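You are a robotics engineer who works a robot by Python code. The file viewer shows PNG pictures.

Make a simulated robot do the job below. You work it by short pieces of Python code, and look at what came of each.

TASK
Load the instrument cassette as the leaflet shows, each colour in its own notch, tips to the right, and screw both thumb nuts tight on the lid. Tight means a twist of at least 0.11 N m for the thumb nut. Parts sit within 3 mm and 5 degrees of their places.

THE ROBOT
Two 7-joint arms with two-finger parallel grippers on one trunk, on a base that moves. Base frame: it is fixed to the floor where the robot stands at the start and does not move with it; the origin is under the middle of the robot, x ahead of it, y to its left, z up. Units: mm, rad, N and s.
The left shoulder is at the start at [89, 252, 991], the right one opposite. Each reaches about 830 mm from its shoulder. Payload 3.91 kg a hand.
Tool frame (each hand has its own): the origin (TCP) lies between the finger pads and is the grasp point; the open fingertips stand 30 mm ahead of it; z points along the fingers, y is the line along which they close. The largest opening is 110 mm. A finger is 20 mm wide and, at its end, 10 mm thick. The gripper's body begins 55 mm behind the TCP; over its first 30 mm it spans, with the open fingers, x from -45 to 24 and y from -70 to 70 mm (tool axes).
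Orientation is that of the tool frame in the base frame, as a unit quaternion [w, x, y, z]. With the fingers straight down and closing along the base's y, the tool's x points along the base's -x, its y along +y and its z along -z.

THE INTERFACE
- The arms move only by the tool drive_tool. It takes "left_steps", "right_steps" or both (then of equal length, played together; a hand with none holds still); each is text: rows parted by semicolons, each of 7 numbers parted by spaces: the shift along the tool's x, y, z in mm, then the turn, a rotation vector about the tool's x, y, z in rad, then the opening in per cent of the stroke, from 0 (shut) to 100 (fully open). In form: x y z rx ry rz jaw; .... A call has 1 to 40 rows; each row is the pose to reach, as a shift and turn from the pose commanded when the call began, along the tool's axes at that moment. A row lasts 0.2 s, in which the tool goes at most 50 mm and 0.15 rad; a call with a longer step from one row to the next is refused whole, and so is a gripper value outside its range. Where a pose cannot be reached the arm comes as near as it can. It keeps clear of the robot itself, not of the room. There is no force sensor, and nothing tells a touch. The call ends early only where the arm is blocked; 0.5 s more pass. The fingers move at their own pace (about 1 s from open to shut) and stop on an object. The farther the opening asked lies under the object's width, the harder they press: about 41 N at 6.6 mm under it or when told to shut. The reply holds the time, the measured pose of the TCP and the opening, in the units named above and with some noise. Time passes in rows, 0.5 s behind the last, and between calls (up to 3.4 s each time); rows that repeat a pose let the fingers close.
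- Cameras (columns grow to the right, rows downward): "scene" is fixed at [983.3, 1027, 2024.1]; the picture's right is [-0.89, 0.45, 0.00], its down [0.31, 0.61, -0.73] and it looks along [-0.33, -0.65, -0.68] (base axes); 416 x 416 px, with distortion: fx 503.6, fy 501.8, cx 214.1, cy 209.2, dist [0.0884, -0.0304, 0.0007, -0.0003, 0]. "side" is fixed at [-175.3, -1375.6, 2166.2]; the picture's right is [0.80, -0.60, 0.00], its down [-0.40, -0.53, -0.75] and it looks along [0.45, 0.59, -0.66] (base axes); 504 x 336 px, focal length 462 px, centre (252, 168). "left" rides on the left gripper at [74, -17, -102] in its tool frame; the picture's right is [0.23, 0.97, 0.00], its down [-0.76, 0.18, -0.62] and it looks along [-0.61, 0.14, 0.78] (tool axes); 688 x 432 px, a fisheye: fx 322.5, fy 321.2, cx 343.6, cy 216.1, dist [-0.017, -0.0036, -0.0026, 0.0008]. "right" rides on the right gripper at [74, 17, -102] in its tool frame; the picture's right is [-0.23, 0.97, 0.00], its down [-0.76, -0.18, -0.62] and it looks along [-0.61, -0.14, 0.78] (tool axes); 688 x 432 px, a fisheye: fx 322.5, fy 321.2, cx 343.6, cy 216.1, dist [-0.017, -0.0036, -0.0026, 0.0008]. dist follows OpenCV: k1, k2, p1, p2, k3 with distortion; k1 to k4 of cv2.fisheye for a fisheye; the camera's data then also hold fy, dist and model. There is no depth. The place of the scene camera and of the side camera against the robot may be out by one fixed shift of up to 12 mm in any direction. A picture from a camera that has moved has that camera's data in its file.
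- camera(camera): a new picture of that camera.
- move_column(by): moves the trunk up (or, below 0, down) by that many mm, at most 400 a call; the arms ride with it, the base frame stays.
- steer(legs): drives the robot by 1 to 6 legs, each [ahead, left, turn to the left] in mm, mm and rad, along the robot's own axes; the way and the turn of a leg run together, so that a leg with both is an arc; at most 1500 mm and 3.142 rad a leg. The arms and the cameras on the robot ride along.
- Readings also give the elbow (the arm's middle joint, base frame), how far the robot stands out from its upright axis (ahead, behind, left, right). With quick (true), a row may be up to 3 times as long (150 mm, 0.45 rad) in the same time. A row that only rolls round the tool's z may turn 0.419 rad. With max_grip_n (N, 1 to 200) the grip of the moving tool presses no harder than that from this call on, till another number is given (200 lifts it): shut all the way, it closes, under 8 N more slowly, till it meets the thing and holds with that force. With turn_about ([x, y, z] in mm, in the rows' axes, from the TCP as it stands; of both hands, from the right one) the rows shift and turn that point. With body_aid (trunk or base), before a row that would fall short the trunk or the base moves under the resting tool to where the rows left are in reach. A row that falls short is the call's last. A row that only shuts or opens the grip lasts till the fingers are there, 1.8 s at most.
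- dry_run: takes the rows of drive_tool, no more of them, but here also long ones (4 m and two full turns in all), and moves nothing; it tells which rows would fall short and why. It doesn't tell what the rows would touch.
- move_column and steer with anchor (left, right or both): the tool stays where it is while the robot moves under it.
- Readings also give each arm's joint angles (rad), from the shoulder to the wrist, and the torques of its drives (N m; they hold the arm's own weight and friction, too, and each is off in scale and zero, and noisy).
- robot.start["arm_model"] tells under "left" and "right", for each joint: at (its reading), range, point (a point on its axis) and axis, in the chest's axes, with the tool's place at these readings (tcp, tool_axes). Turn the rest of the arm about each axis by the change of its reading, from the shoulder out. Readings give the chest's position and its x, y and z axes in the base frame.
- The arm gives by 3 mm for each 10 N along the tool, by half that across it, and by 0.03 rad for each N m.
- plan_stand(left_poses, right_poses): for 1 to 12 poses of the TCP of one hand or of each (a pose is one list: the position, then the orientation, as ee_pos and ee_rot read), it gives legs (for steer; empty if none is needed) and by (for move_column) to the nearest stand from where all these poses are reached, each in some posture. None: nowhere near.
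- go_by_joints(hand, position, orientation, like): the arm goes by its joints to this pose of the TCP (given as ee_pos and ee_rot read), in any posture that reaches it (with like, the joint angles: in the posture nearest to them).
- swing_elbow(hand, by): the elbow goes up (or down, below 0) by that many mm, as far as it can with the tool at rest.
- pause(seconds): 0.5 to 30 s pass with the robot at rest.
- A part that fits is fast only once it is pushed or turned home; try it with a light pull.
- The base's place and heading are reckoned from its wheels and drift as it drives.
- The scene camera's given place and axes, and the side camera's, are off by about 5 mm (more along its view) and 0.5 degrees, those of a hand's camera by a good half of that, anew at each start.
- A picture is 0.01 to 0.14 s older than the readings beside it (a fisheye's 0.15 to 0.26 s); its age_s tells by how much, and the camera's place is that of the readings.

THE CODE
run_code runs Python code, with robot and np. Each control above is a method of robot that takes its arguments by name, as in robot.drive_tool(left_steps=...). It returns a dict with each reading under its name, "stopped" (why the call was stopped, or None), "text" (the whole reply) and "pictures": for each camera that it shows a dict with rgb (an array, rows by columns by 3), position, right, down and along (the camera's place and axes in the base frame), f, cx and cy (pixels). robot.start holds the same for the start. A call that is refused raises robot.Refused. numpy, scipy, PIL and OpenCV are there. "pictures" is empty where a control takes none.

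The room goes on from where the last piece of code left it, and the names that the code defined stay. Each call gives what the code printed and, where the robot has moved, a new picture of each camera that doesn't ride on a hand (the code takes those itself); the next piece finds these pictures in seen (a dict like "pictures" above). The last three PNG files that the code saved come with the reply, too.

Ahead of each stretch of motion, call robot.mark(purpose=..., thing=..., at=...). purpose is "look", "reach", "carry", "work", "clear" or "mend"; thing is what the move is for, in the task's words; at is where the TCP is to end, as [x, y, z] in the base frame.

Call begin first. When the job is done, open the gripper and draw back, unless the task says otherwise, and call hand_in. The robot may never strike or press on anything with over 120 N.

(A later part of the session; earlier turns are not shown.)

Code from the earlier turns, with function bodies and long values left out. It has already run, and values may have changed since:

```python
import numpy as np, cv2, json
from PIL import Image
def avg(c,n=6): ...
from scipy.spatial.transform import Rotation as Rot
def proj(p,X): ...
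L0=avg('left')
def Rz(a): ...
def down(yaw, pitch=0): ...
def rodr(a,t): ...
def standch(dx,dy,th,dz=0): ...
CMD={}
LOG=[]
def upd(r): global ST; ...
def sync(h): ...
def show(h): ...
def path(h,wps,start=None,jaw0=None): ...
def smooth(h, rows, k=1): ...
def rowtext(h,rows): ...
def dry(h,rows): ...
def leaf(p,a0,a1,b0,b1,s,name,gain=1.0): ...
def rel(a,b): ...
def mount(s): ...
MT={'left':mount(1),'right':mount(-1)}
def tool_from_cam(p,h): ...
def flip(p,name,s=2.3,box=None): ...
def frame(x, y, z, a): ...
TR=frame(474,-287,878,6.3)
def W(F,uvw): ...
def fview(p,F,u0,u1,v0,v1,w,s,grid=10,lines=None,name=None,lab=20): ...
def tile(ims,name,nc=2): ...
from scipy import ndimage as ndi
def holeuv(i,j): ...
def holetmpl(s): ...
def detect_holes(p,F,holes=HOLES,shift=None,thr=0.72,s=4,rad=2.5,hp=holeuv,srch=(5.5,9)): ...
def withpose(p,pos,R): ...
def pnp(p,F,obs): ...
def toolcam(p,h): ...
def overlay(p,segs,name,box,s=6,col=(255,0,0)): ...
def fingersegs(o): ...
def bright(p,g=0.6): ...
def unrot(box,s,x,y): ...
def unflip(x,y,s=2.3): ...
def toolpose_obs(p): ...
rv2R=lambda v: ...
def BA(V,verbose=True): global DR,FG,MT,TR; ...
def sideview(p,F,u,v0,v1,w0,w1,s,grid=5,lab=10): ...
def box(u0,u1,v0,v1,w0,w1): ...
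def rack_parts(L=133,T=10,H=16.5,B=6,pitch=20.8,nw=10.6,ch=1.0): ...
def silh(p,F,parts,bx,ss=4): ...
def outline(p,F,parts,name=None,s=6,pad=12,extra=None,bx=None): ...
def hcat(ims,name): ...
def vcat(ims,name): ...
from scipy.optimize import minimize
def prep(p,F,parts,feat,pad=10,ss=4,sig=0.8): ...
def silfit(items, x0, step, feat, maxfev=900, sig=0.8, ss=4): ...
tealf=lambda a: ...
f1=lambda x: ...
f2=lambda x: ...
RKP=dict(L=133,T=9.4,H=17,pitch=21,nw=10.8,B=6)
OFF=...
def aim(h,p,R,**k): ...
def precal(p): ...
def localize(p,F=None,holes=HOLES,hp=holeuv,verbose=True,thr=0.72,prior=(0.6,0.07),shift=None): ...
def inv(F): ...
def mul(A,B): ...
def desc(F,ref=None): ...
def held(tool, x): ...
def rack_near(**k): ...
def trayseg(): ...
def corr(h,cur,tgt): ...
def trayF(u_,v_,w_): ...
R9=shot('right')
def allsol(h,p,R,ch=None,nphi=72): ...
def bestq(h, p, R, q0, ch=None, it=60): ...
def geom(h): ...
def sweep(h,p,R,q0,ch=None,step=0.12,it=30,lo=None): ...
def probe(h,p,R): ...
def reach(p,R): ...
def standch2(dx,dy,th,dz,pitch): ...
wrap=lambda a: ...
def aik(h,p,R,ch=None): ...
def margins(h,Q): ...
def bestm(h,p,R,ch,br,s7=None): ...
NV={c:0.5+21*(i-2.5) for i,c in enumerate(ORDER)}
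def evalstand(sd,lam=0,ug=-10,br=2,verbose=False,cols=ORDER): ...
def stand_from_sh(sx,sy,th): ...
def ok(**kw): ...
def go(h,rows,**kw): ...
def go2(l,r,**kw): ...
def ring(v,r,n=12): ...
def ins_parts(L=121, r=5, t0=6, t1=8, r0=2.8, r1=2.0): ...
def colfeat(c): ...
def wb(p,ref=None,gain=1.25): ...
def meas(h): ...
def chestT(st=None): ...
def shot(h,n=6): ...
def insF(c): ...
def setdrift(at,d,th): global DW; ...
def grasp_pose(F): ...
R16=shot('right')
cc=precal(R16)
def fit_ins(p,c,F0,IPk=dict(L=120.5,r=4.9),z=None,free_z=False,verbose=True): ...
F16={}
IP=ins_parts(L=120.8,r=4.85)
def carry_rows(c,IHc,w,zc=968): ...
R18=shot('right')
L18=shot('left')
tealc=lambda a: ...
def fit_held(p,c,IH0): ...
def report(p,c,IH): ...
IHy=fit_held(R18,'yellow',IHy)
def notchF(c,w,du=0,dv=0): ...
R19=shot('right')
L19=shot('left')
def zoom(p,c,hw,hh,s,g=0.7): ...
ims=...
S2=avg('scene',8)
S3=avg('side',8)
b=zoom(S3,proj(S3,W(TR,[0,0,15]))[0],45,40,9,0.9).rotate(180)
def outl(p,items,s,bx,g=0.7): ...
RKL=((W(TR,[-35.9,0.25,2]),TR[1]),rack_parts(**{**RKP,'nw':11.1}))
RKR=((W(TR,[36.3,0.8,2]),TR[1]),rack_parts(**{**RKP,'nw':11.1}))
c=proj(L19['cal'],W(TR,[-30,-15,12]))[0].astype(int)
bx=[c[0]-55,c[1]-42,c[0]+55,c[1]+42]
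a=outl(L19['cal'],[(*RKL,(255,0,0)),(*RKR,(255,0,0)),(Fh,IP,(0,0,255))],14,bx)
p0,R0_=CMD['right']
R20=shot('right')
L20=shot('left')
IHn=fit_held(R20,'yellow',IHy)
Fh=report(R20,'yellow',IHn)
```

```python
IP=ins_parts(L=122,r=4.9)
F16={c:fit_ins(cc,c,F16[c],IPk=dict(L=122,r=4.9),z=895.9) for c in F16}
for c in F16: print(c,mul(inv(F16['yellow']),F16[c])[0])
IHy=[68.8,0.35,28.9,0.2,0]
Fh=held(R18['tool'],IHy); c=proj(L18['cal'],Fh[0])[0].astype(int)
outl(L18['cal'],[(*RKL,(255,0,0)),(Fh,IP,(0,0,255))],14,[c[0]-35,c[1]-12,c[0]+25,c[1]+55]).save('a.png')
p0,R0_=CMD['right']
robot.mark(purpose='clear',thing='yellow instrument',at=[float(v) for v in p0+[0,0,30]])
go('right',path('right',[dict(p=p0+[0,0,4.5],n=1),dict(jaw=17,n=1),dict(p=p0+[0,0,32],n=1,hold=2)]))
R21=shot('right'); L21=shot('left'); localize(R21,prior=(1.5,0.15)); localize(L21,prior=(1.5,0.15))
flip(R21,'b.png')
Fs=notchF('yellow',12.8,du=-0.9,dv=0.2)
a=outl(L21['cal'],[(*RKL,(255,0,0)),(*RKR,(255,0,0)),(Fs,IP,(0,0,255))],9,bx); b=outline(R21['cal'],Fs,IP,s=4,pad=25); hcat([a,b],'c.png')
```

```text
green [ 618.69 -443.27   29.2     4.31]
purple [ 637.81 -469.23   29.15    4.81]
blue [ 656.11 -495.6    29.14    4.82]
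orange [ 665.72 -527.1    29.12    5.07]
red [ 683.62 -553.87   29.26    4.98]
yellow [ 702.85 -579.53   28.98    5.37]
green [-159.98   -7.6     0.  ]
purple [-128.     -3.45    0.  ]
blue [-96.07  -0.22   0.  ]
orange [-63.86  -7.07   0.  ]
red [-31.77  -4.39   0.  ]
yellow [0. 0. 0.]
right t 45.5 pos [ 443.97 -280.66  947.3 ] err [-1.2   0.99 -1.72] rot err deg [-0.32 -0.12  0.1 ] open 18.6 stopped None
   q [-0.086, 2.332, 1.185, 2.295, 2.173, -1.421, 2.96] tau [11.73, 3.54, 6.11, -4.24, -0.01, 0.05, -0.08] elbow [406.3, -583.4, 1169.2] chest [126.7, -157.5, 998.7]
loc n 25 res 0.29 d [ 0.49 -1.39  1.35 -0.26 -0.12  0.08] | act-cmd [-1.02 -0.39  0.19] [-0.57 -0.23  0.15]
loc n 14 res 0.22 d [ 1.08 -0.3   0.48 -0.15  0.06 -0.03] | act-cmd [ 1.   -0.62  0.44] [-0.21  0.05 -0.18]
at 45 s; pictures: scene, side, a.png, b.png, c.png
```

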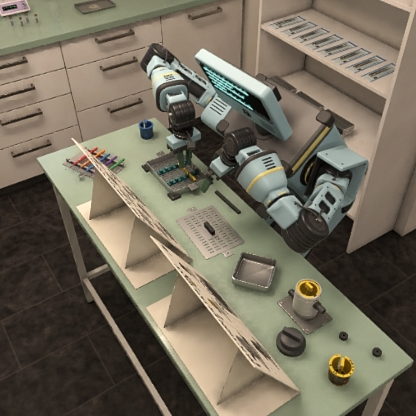

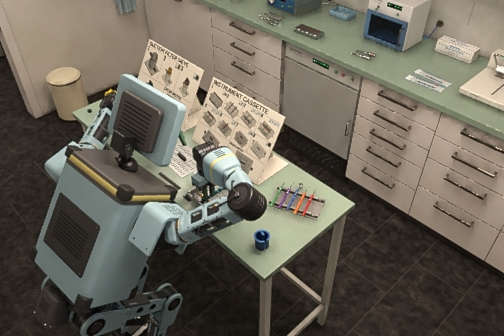

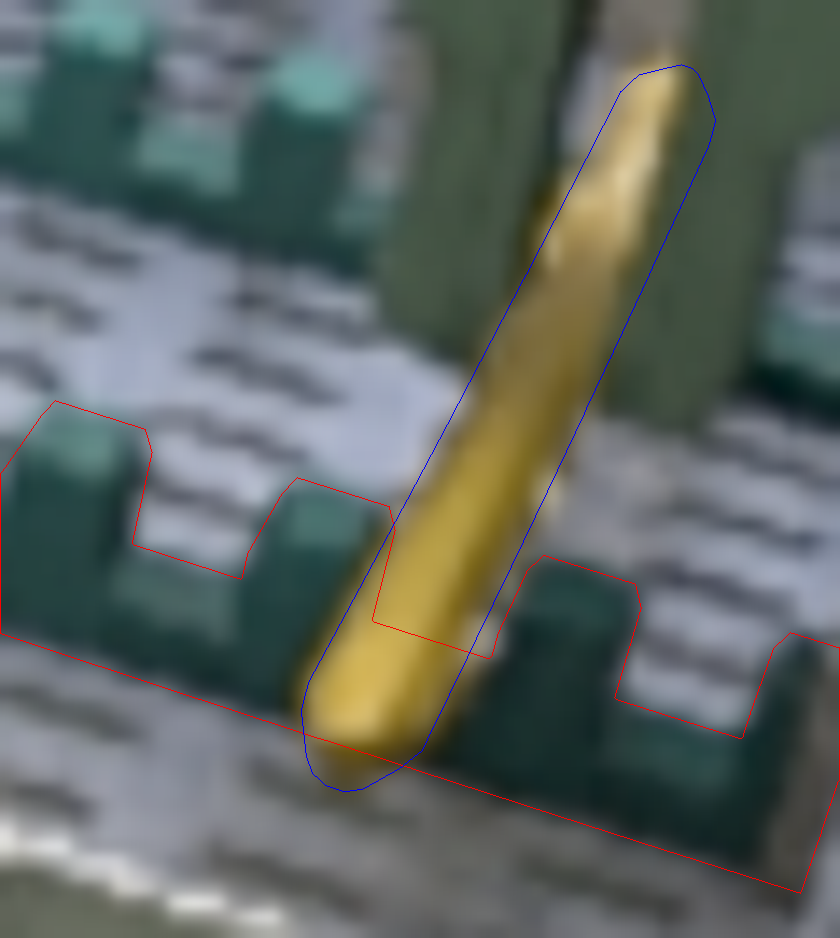

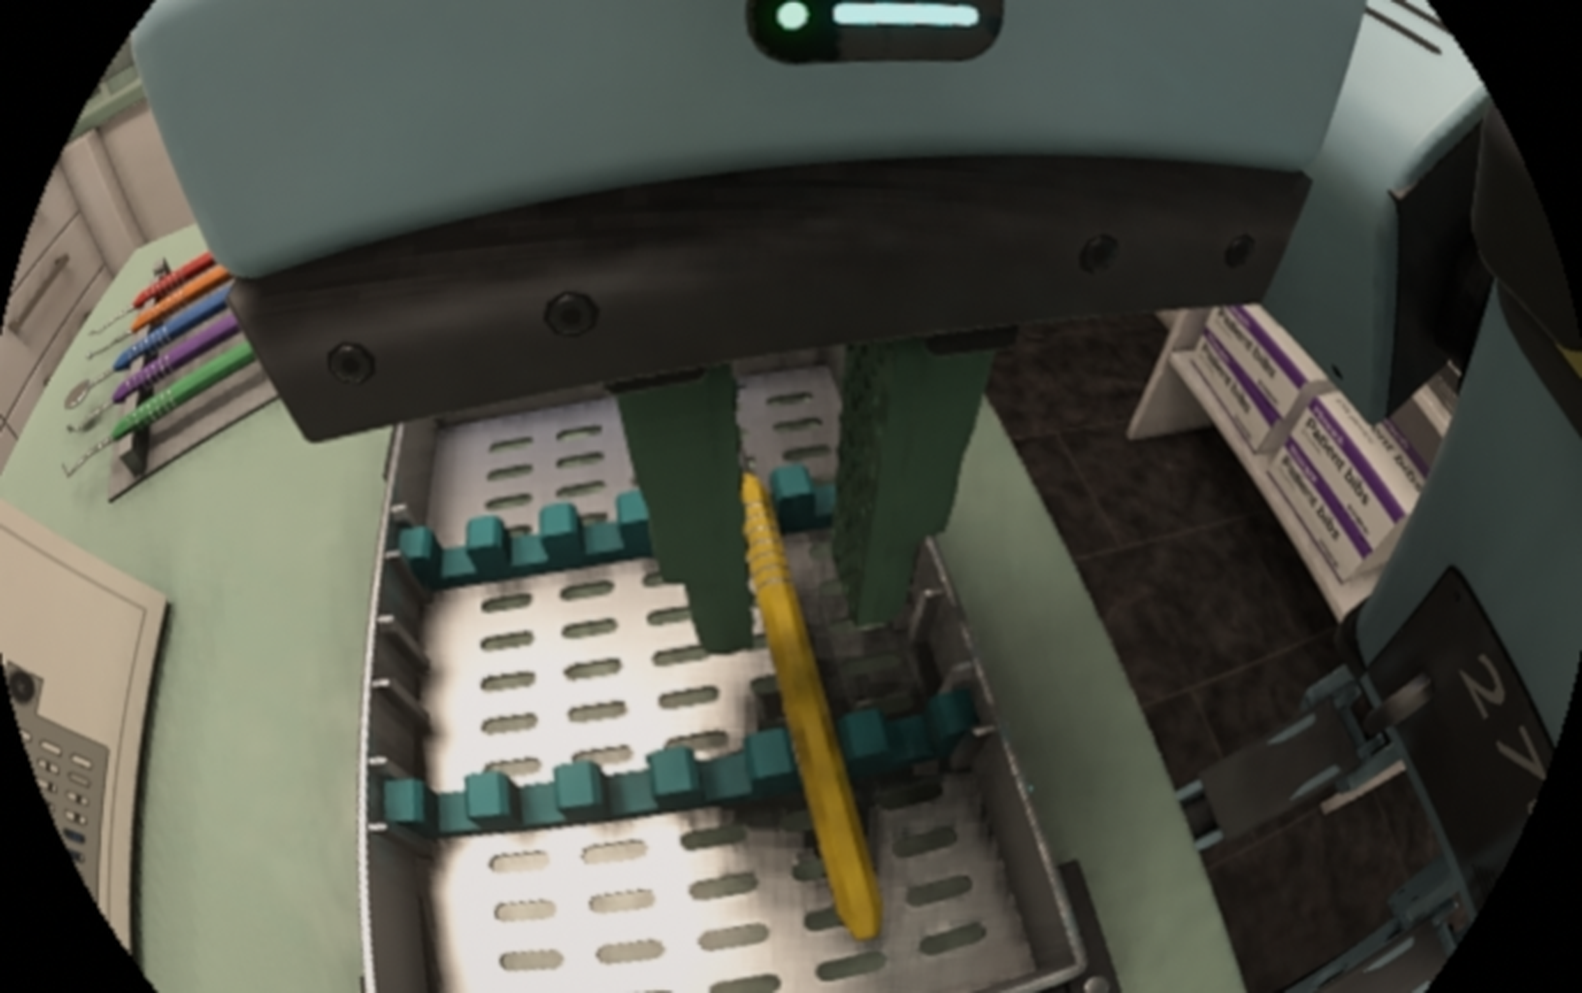

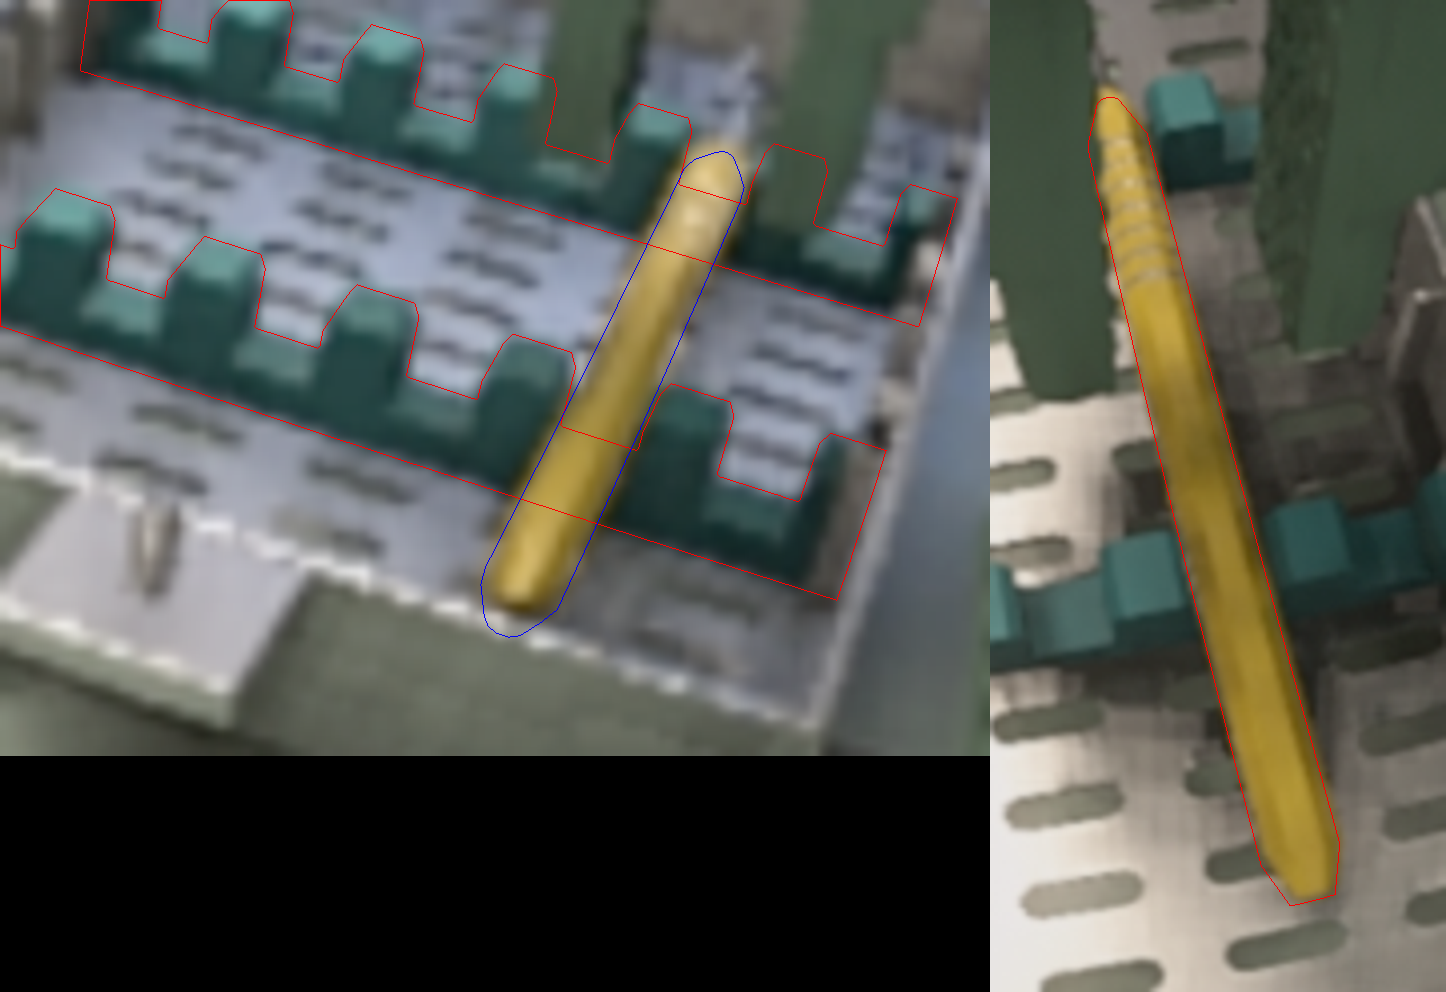

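```python
def fit_seat(views,c,x0=None,free_w=True):
    fn=lambda x:((W(TR,[x[0],NV[c]+x[1],x[2] if free_w else 13.0]),TR[1]@Rz(-90+x[3])),ins_parts(L=122,r=x[4]))
    x=silfit([(p['cal'],fn) for p in views],x0 or [-79,0,13,0,5],[.7,.5,.7,.3,.2],colfeat(c),maxfev=200,sig=1.0)
    print(c,'butt u %.2f dv %.2f w %.2f yaw %.2f r %.2f'%tuple(x)); return fn(x)[0]
SEAT={'yellow':fit_seat([R21,L21],'yellow')}
UB=-79.3; UG=-10.5; GB=UG-UB
SI={c:frame(*F16[c][0],29.15) for c in F16 if c!='yellow'}
def grasp_pose(c,below): return W(SI[c],[0,GB,30-below]),down(29.15)
def back_rows(c,below,jaw=22):
    g,Rg=grasp_pose(c,below); p0,R0_=CMD['right']; e=aim('right',g+[0,0,20],Rg)
    a=p0+[10,-8,0]; a[2]=966; b=e['p']+[-12,7,0]; b[2]=960; m=0.5*(a+b)+[-8,-8,6]
    rows=path('right',[dict(p=a,R=down(-77),n=1,jaw=jaw),dict(p=m,R=down(-26),n=7),dict(p=b,R=down(25),n=7),dict(p=e['p'],R=e['R'],n=1)])
    rows=smooth('right',rows); return rows+[rows[-1]]*2,g
def loc_stand(p,cols):
    T=toolpose_obs(p); t,M=MT['right']
    def cam(x):
        R2=Rz(x[3])@T[1]; return (T[0]+x[:3],R2)
    c0=precal(p); tot=None
    # moving the scene instead of the camera keeps the picture crops fixed
    def fnc(c): return lambda x:(mul(mul(T,inv(cam(x))),SI[c]),ins_parts(L=122,r=RR[c]))
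    pre=[(c,)+prep(c0,*fnc(c)(np.zeros(4)),colfeat(c),sig=1.0) for c in cols]
    cost=lambda x:-sum(float((silh(c0,*fnc(c)(x*[1,1,1,.3]),bx)*L_).sum()) for c,bx,L_ in pre)
    z=np.zeros(4)
    for sc in(1,0.4): z=minimize(cost,z,method='Nelder-Mead',options=dict(initial_simplex=np.r_[[z],z+np.eye(4)*sc],maxfev=160,xatol=0.03,fatol=1e9)).x
    x=z*[1,1,1,.3]; p['tool']=cam(x); p['cal']=withpose(p,p['tool'][0]+p['tool'][1]@t,p['tool'][1]@M)
    print('stand loc d',x,'| act-cmd',p['tool'][0]-p['cmd'][0],np.degrees(Rot.from_matrix(p['tool'][1]@p['cmd'][1].T).as_rotvec()))
RR={'green':4.3,'purple':4.8,'blue':4.8,'orange':5.05,'red':5.0}
OFF['right']=(np.array([1.2,1.4,0.5]),np.zeros(3))
rows,g=back_rows('blue',2)
robot.mark(purpose='reach',thing='blue instrument',at=g.tolist())
go('right',rows)
R22=shot('right'); LEFTON=['green','purple','blue','orange','red']; loc_stand(R22,LEFTON)
hcat([outline(R22['cal'],SI[c],IP,s=4) for c in LEFTON],'a.png')
```

```text
yellow butt u -78.98 dv -0.63 w 14.14 yaw 0.56 r 5.07
right t 49.1 pos [ 714.62 -464.42  943.2 ] err [-0.38 -0.93 -0.2 ] rot err deg [ 0.06 -0.22  0.29] open 23.9 stopped None
   q [-0.459, 2.236, 1.239, 1.297, 1.833, -1.696, 0.042] tau [19.1, 4.26, 7.9, -1.56, -0.07, 0.06, -0.05] elbow [443.7, -601.1, 1087.6] chest [126.2, -157.6, 1001.6]
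stand loc d [ 1.02  0.06  0.13 -0.08] | act-cmd [ 0.36 -0.01 -1.27] [ 0.03 -0.19  0.23]
at 49 s; pictures: scene, side, a.png
```

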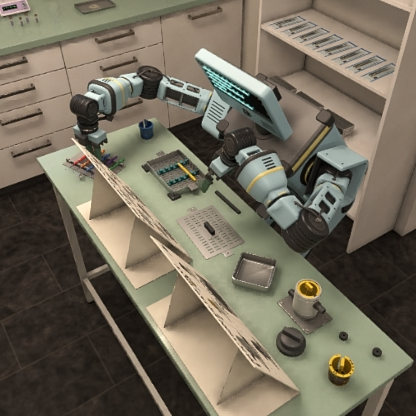

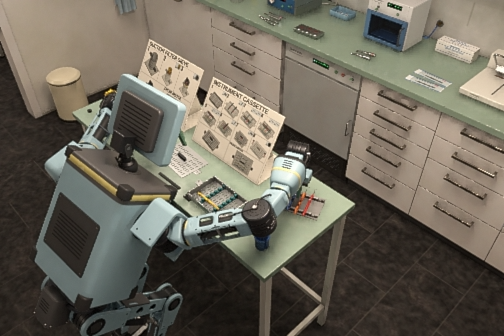

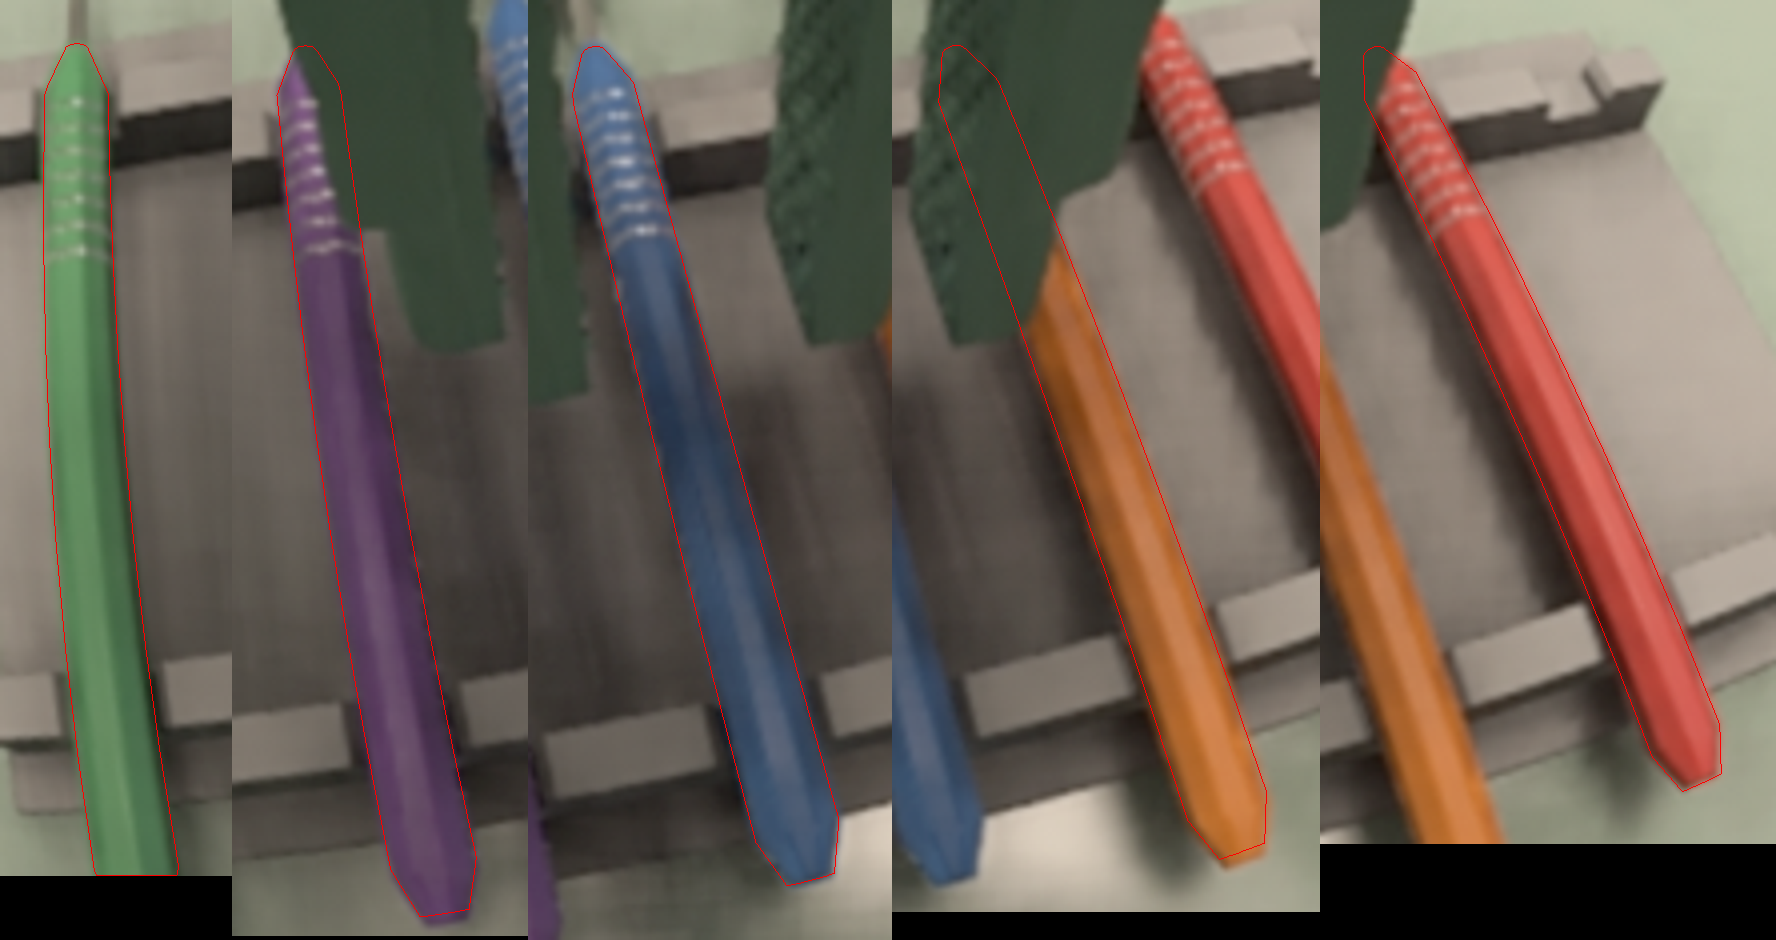

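```python
def setoff(p): OFF[p['h']]=(p['tool'][0]-p['cmd'][0],Rot.from_matrix(p['tool'][1]@p['cmd'][1].T).as_rotvec())
def pick(c,p,below):
    setoff(p); g,Rg=grasp_pose(c,below)
    go('right',path('right',[aim('right',g,Rg,v=11),dict(n=1),dict(jaw=0,n=1)]))
    q=shot('right'); loc_stand(q,[k for k in LEFTON if k!=c] or [c])
    z=q['tool'][0][2]-SI[c][0][2]; IH=fit_held(q,c,[GB,0.3,z,0.1,0]); print('in hand',np.round(IH,2)); return IH,q
def fit_held(p,c,IH0):
    fn=lambda x:(held(p['tool'],[x[0],x[1],IH0[2],x[2],0]),ins_parts(L=122,r=x[3])[:5])
    x=silfit([(p['cal'],fn)],[IH0[0],IH0[1],IH0[3],5],[.6,.4,.3,.2],colfeat(c),maxfev=200,sig=1.0)
    return [x[0],x[1],IH0[2],x[2],0]
IHb,R23=pick('blue',R22,2.0); LEFTON.remove('blue')
OFF['right']=(np.array([-0.6,-1.0,0.6]),np.radians([-0.3,-0.25,0]))
rows,T=carry_rows('blue',IHb,34,zc=972)
robot.mark(purpose='carry',thing='blue instrument',at=[float(v) for v in T[0]-[0,0,5]])
go('right',rows)
R24=shot('right'); L24=shot('left'); localize(R24,prior=(1.5,0.15)); localize(L24,prior=(1.5,0.15))
IHb=fit_held(R24,'blue',IHb); print(np.round(IHb,2)); Fh=report(R24,'blue',IHb)
flip(R24,'b.png')
c=proj(L24['cal'],W(TR,[-30,-45,25]))[0].astype(int); bx2=[c[0]-45,c[1]-50,c[0]+45,c[1]+45]
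a=outline(R24['cal'],Fh,IP,s=4,pad=25,extra=trayseg()); b=outl(L24['cal'],[(*RKL,(255,0,0)),(*RKR,(255,0,0)),(Fh,IP,(255,255,0))],11,bx2); hcat([a,b],'a.png')
```

```text
right t 50.4 pos [ 714.72 -463.42  925.  ] err [-1.12 -1.34 -0.17] rot err deg [-0.31  0.2   0.07] open 7.8 stopped None
   q [-0.483, 2.234, 1.223, 1.311, 1.831, -1.667, 0.058] tau [18.58, 4.19, 7.89, -1.79, -0.02, 0.01, -0.07] elbow [446.2, -601.1, 1079.7] chest [126.3, -157.7, 1001.5]
stand loc d [ 2.13  0.63 -0.35 -0.18] | act-cmd [ 1.12  0.12 -0.71] [-0.28  0.2  -0.17]
in hand [69.24  0.01 28.56  0.36  0.  ]
right t 54.7 pos [ 422.54 -286.23  943.  ] err [-1.59 -2.04  0.23] rot err deg [0.   0.09 0.14] open 7.8 stopped None
   q [-0.066, 2.307, 1.19, 2.372, 2.185, -1.396, 3.012] tau [11.73, 2.81, 6.03, -4.28, 0.03, -0.07, -0.13] elbow [404.6, -591.5, 1167.2] chest [127.9, -158.0, 999.7]
loc n 30 res 0.23 d [ 0.65 -0.76  0.36 -0.27  0.01  0.11] | act-cmd [-0.73 -2.39  0.58] [-0.24  0.13  0.24]
loc n 15 res 0.16 d [ 1.03 -0.4   0.53 -0.09  0.05  0.05] | act-cmd [ 0.75 -0.68  0.45] [-0.16  0.05 -0.05]
[69.59 -0.16 28.56  0.22  0.  ]
blue butt u -78.34 | left rack dv -1.14 w 34.04 | right rack dv -0.64 w 33.90 | roll 0.37
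at 55 s; pictures: scene, side, b.png, a.png
```

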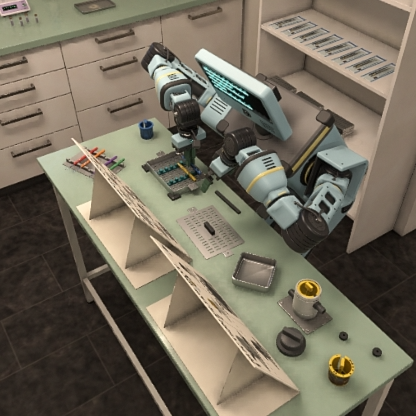

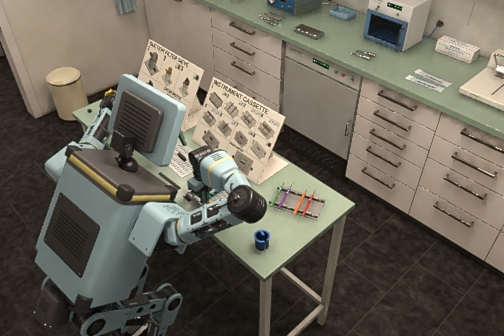

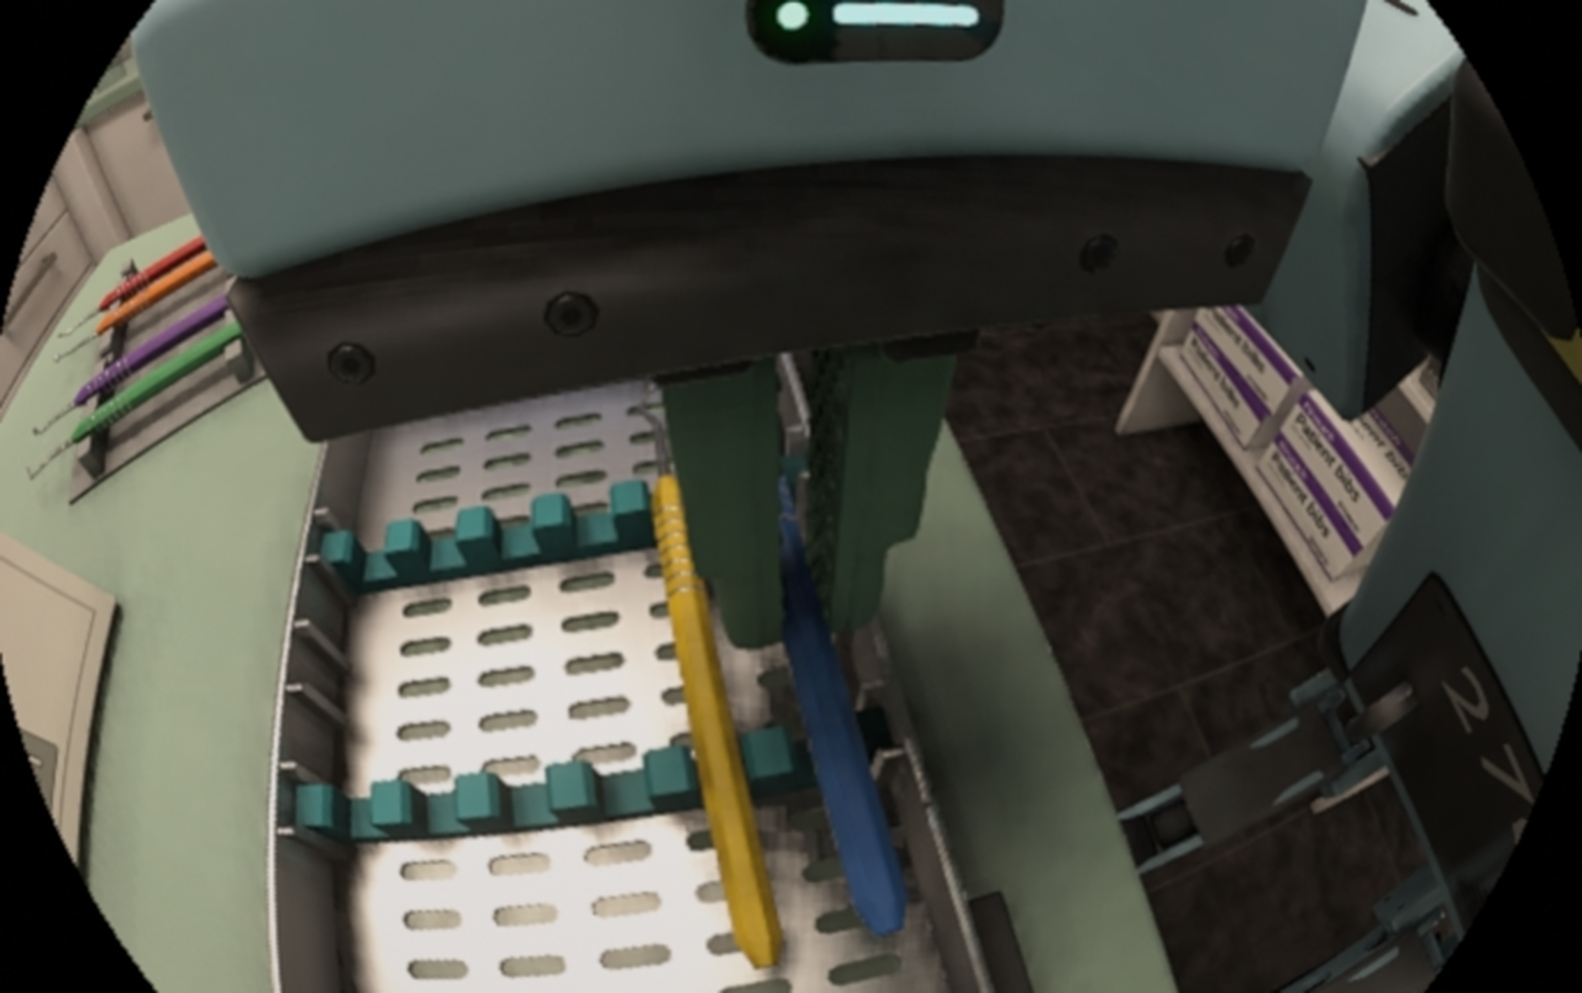

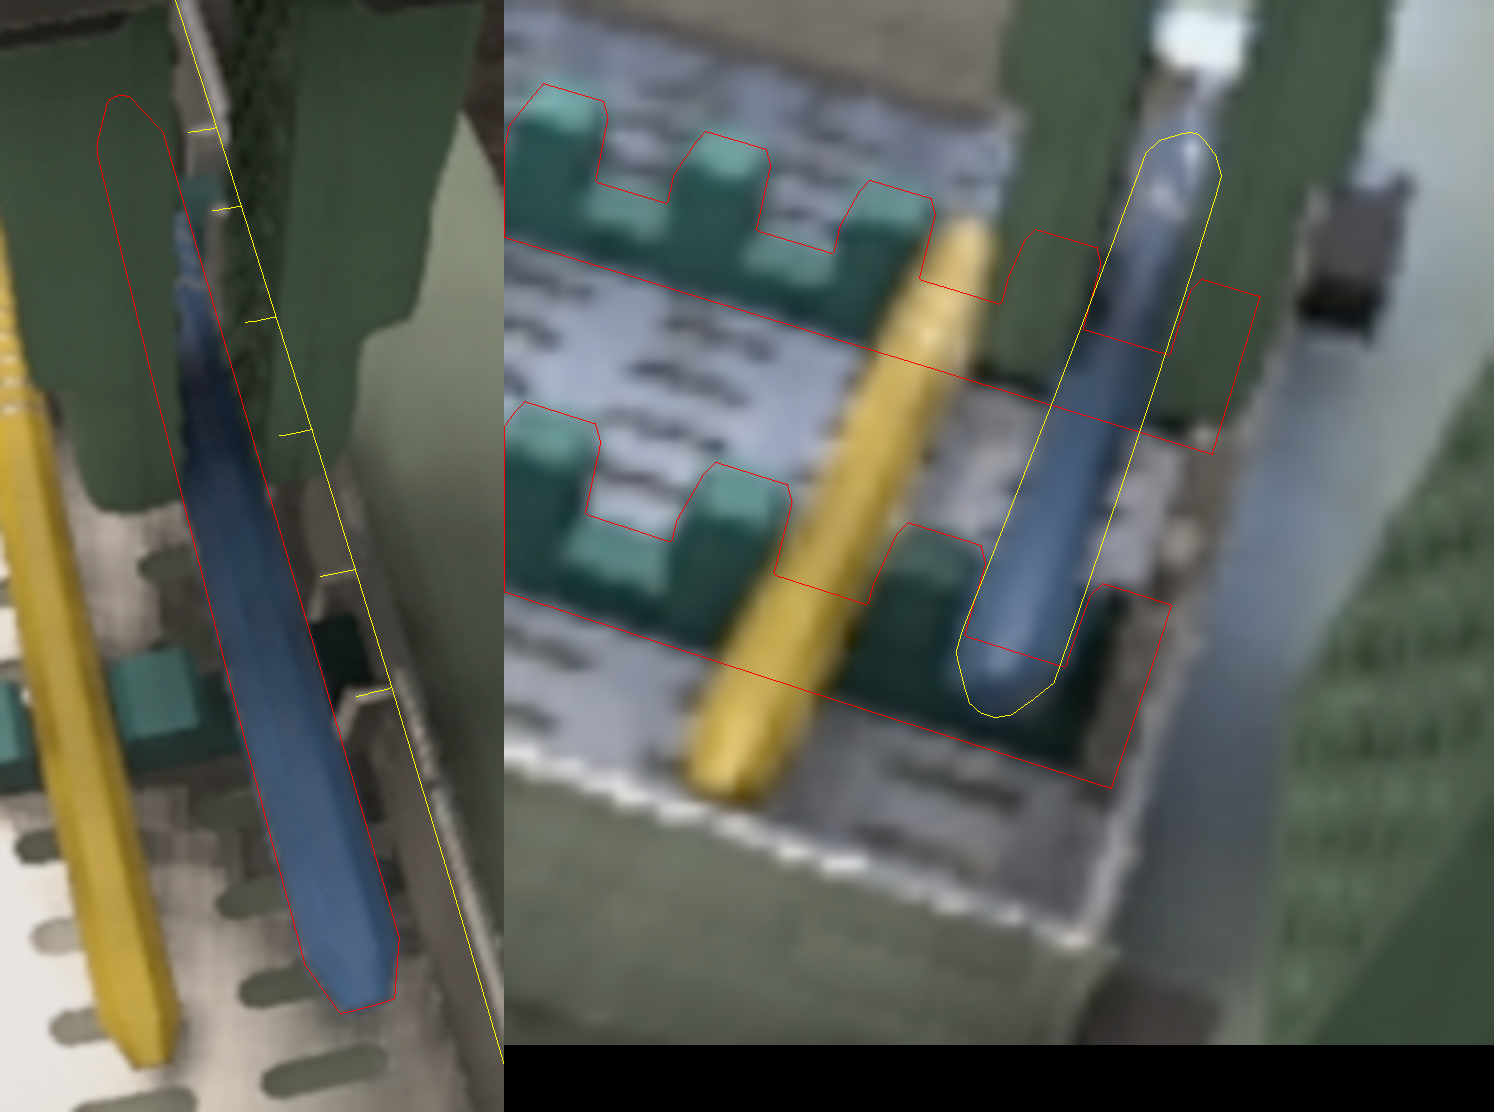

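```python
c1=corr('right',Fh,notchF('blue',28.1,du=0,dv=0))
go('right',path('right',[dict(p=c1[0],R=c1[1],n=2,hold=2)]))
R25=shot('right'); L25=shot('left'); localize(R25,prior=(1.5,0.15)); localize(L25,prior=(1.5,0.15))
Fh=report(R25,'blue',IHb)
a=outline(R25['cal'],Fh,IP,s=4,pad=25,extra=trayseg()); b=outl(L25['cal'],[(*RKL,(255,0,0)),(*RKR,(255,0,0)),(Fh,IP,(255,255,0))],11,bx2); hcat([a,b],'a.png')
outl(R25['cal'],[(*RKL,(255,0,0)),(*RKR,(255,0,0))],4,[280,60,580,270]).save('b.png')
```

```text
right t 55.6 pos [ 423.65 -283.74  937.2 ] err [-1.08 -0.64  0.31] rot err deg [-0.32  0.05  0.07] open 7.8 stopped None
   q [-0.042, 2.328, 1.134, 2.382, 2.171, -1.353, 3.009] tau [11.48, 3.8, 5.83, -3.67, 0.19, 0.06, -0.07] elbow [400.8, -587.0, 1176.8] chest [127.6, -157.8, 1003.0]
loc n 30 res 0.24 d [ 0.41 -1.53  0.36 -0.17 -0.04  0.17] | act-cmd [-0.72 -2.18  0.59] [-0.43  0.01  0.29]
loc n 15 res 0.11 d [ 0.94 -0.18  0.89 -0.08  0.03  0.05] | act-cmd [ 0.76 -0.5   0.65] [-0.15  0.04 -0.05]
blue butt u -79.40 | left rack dv -0.15 w 28.02 | right rack dv 0.39 w 28.27 | roll -0.10
at 56 s; pictures: scene, side, a.png, b.png
```

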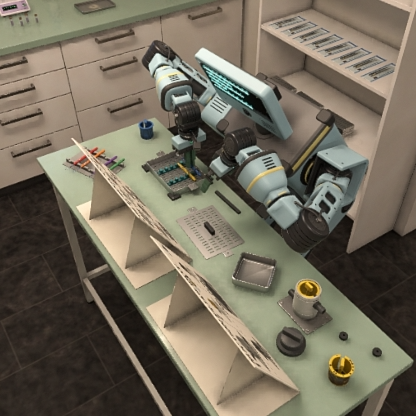

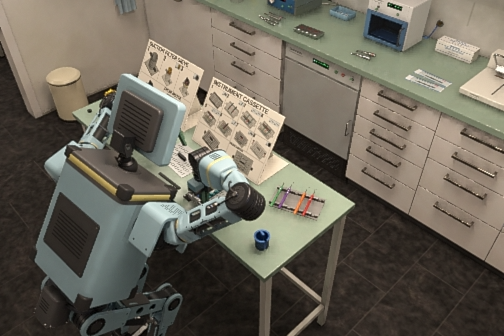

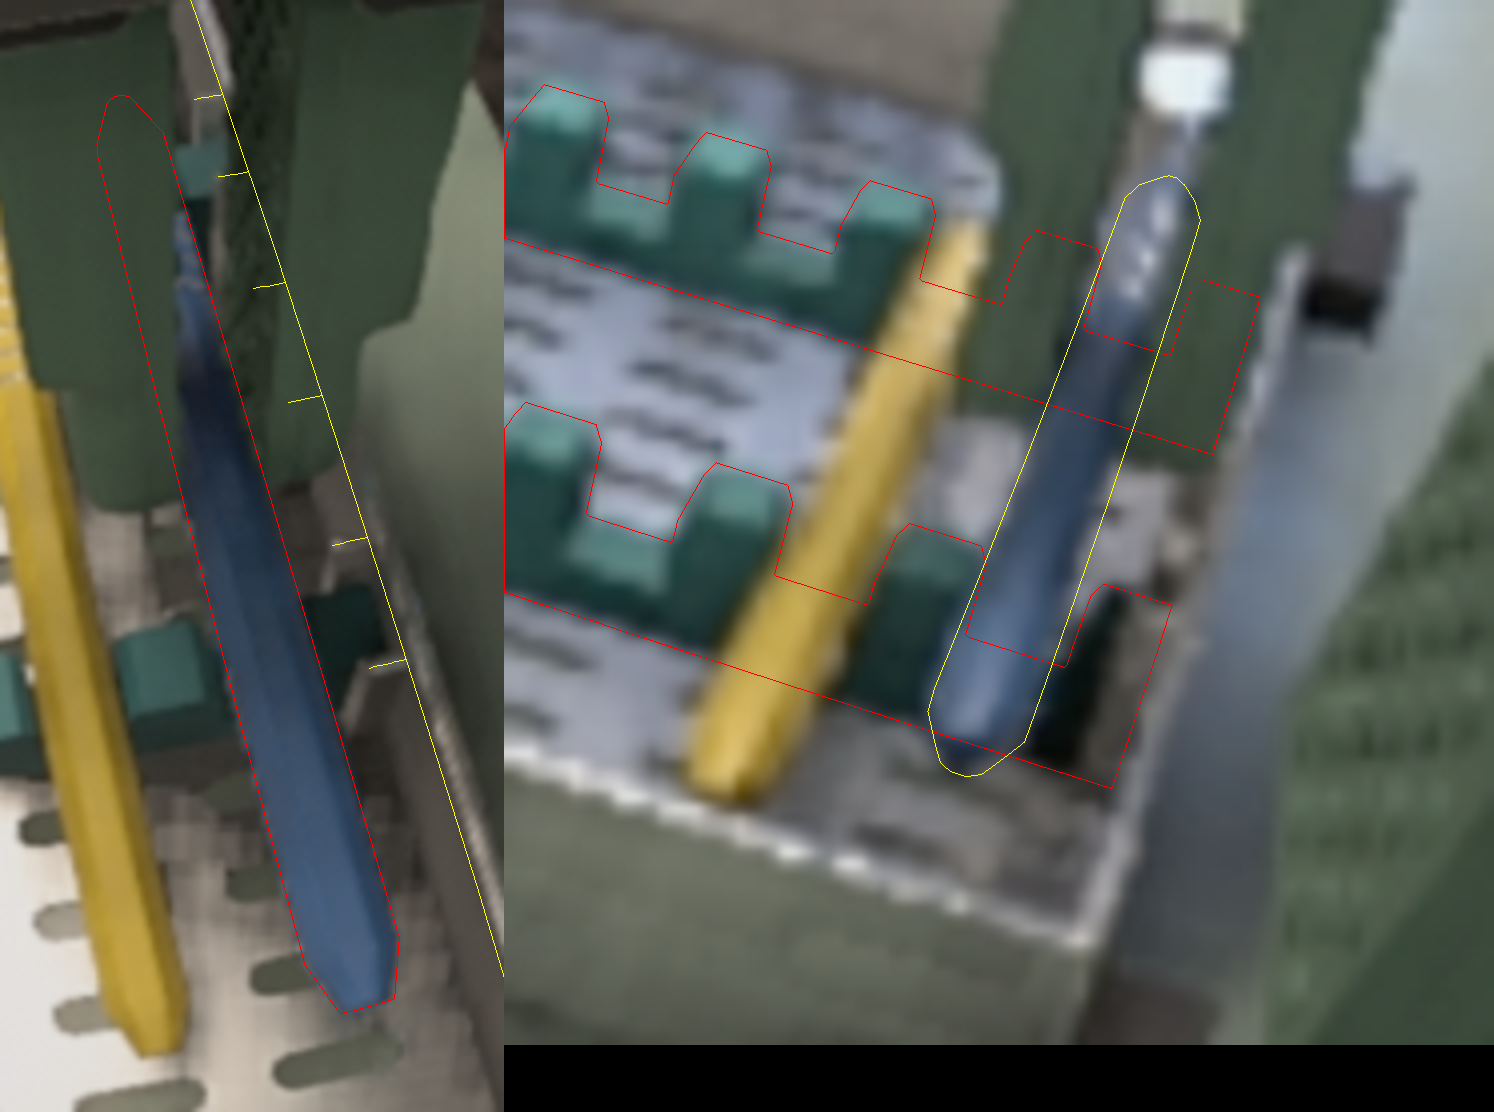

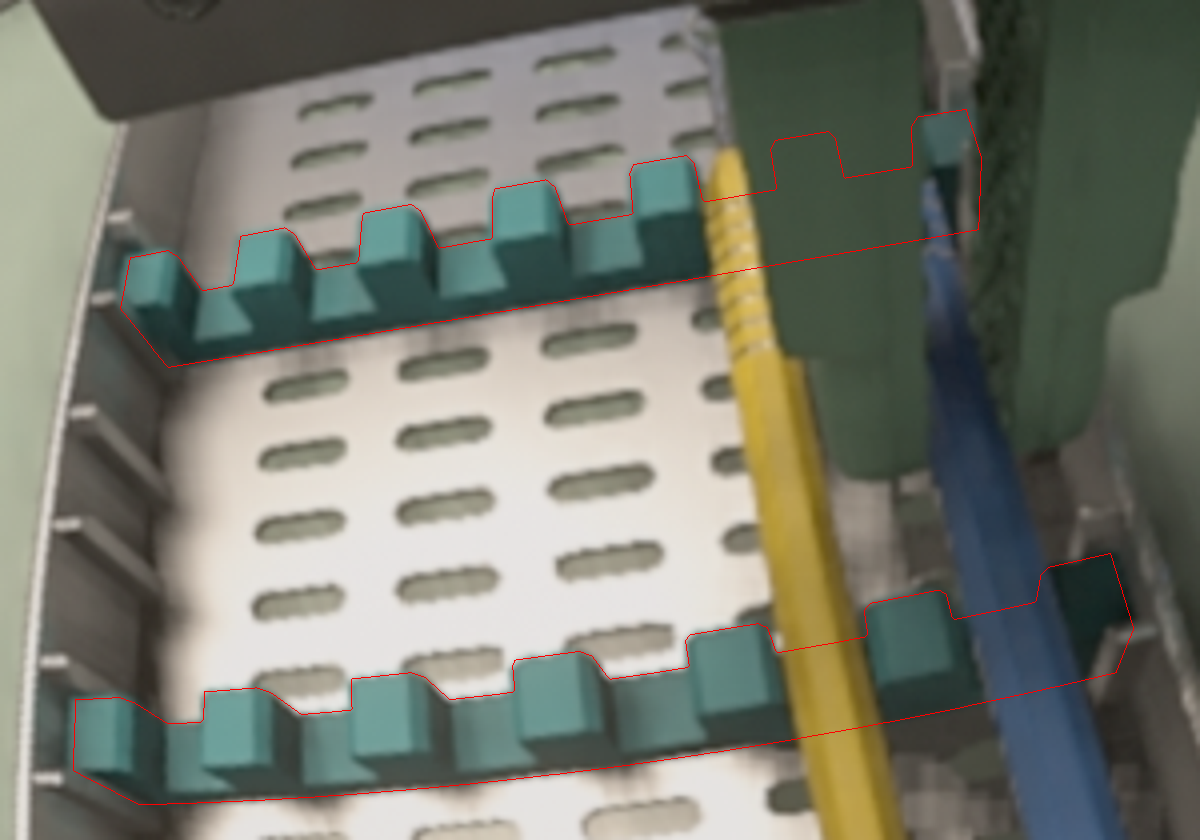

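```python
p0,R0_=CMD['right']
robot.mark(purpose='clear',thing='blue instrument',at=[float(v) for v in p0+[0,0,14]])
go('right',path('right',[dict(jaw=18,n=1),dict(p=p0+[1,-1,14],n=1,hold=2)]))
R26=shot('right'); L26=shot('left'); localize(R26,prior=(1.5,0.15)); localize(L26,prior=(1.5,0.15))
SEAT['blue']=fit_seat([R26,L26],'blue')
Fs=notchF('blue',13,du=0,dv=0)
a=outl(L26['cal'],[(*RKL,(255,0,0)),(*RKR,(255,0,0)),(Fs,IP,(255,255,0))],11,bx2); b=outline(R26['cal'],Fs,IP,s=4,pad=35); hcat([a,b],'c.png')
```

```text
right t 57.0 pos [ 424.55 -284.34  950.  ] err [-1.19 -0.25 -0.89] rot err deg [-0.31 -0.12  0.07] open 19.9 stopped None
   q [-0.017, 2.325, 1.147, 2.358, 2.203, -1.379, 2.986] tau [10.95, 3.77, 5.7, -4.66, 0.07, -0.08, -0.14] elbow [394.9, -588.5, 1180.7] chest [127.5, -157.8, 1003.1]
loc n 30 res 0.29 d [-0.83 -1.3  -5.08 -0.23 -2.59 -0.64] | act-cmd [-1.98 -1.34 -6.23] [-0.5  -2.66 -0.56]
loc n 6 res 0.59 d [ 0.93  0.35 -0.14  0.04 -0.12 -0.07] | act-cmd [ 0.71  0.02 -0.28] [-0.04 -0.13 -0.17]
blue butt u -79.47 dv 0.23 w 16.40 yaw 0.39 r 4.52
at 57 s; pictures: scene, side, c.png
```

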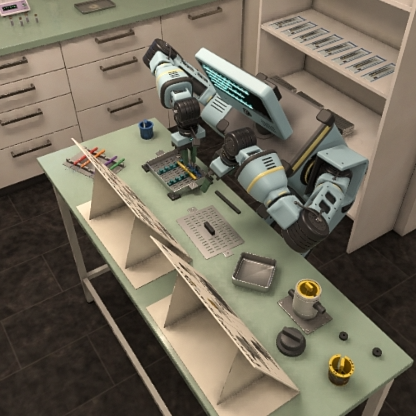

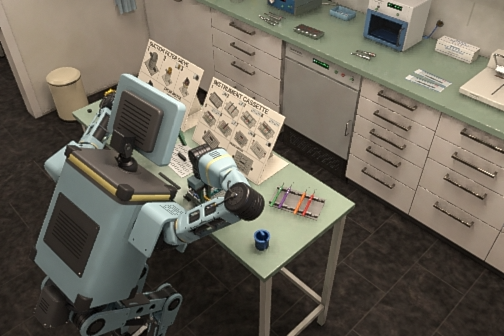

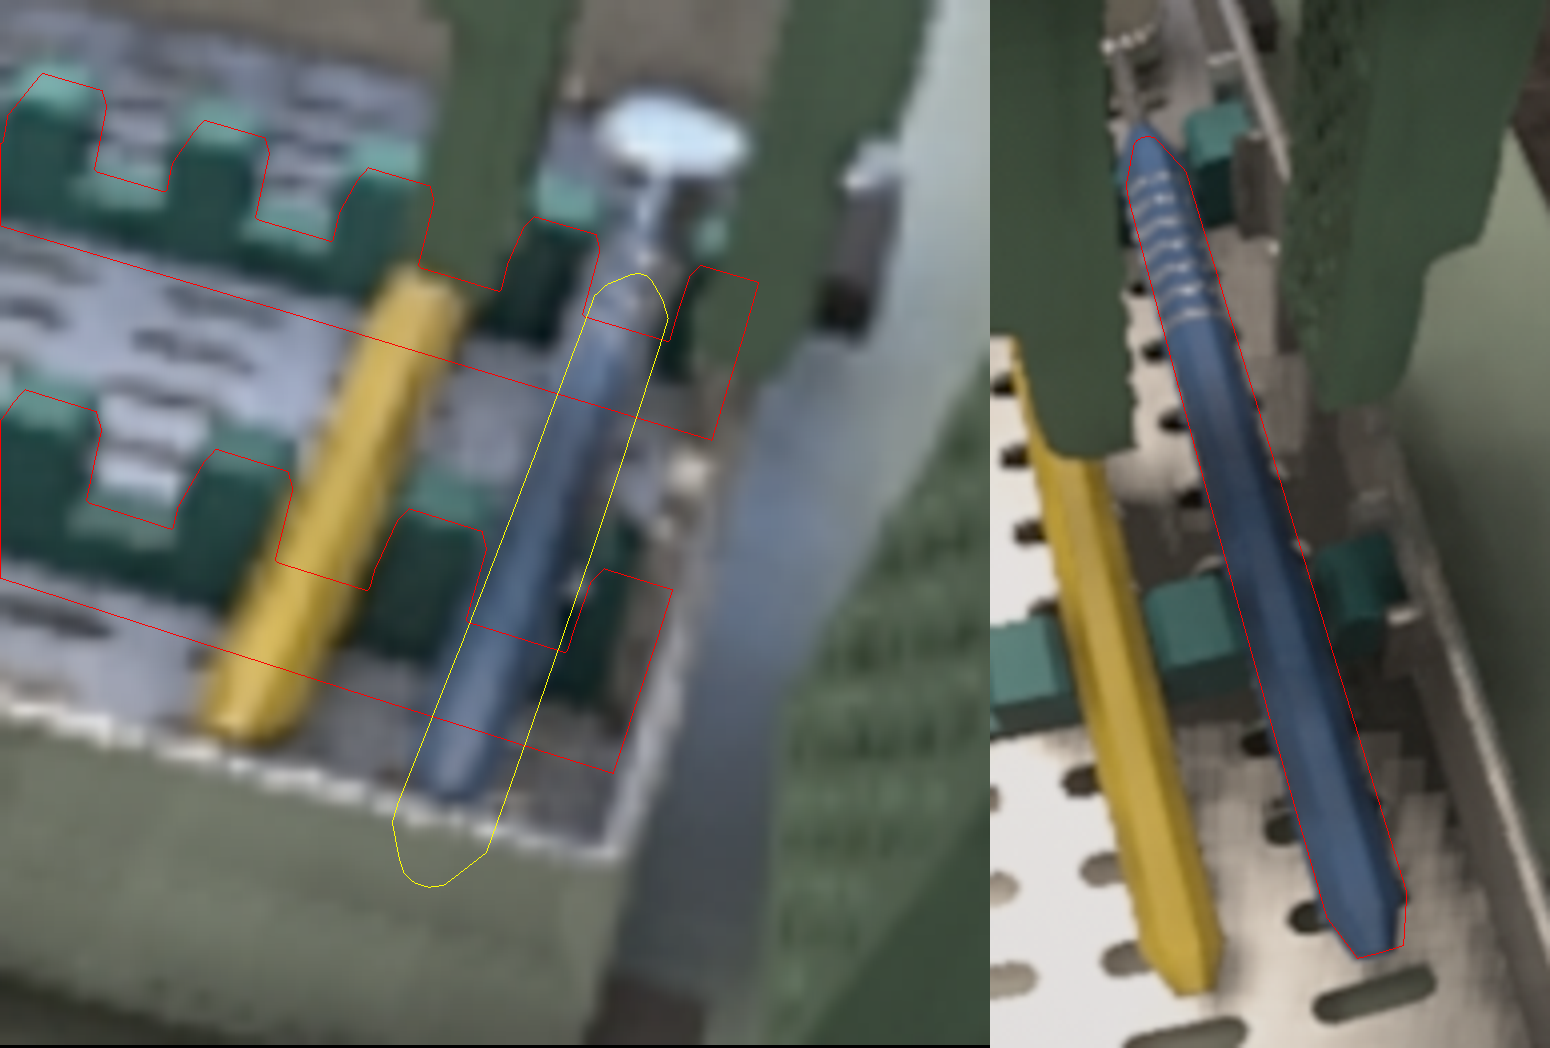

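```python
flip(bright(R26,0.8),'a.png')
L26b=shot('left')
def zc(p,s=6,box=(255,140,480,340)): 
    im=Image.fromarray(bright(p,0.8)['rgb'][::-1,::-1]).crop(box); return im.resize((im.width*s,im.height*s),Image.LANCZOS)
hcat([zc(L25,4),zc(L26b,4)],'b.png')
S4=avg('scene',8); S5=avg('side',8)
a=zoom(S4,proj(S4,W(TR,[0,0,15]))[0],45,40,9,0.9).rotate(180); b=zoom(S2,proj(S2,W(TR,[0,0,15]))[0],45,40,9,0.9).rotate(180); hcat([b,a],'c.png')
```

```text
at 57 s; pictures: a.png, b.png, c.png
```

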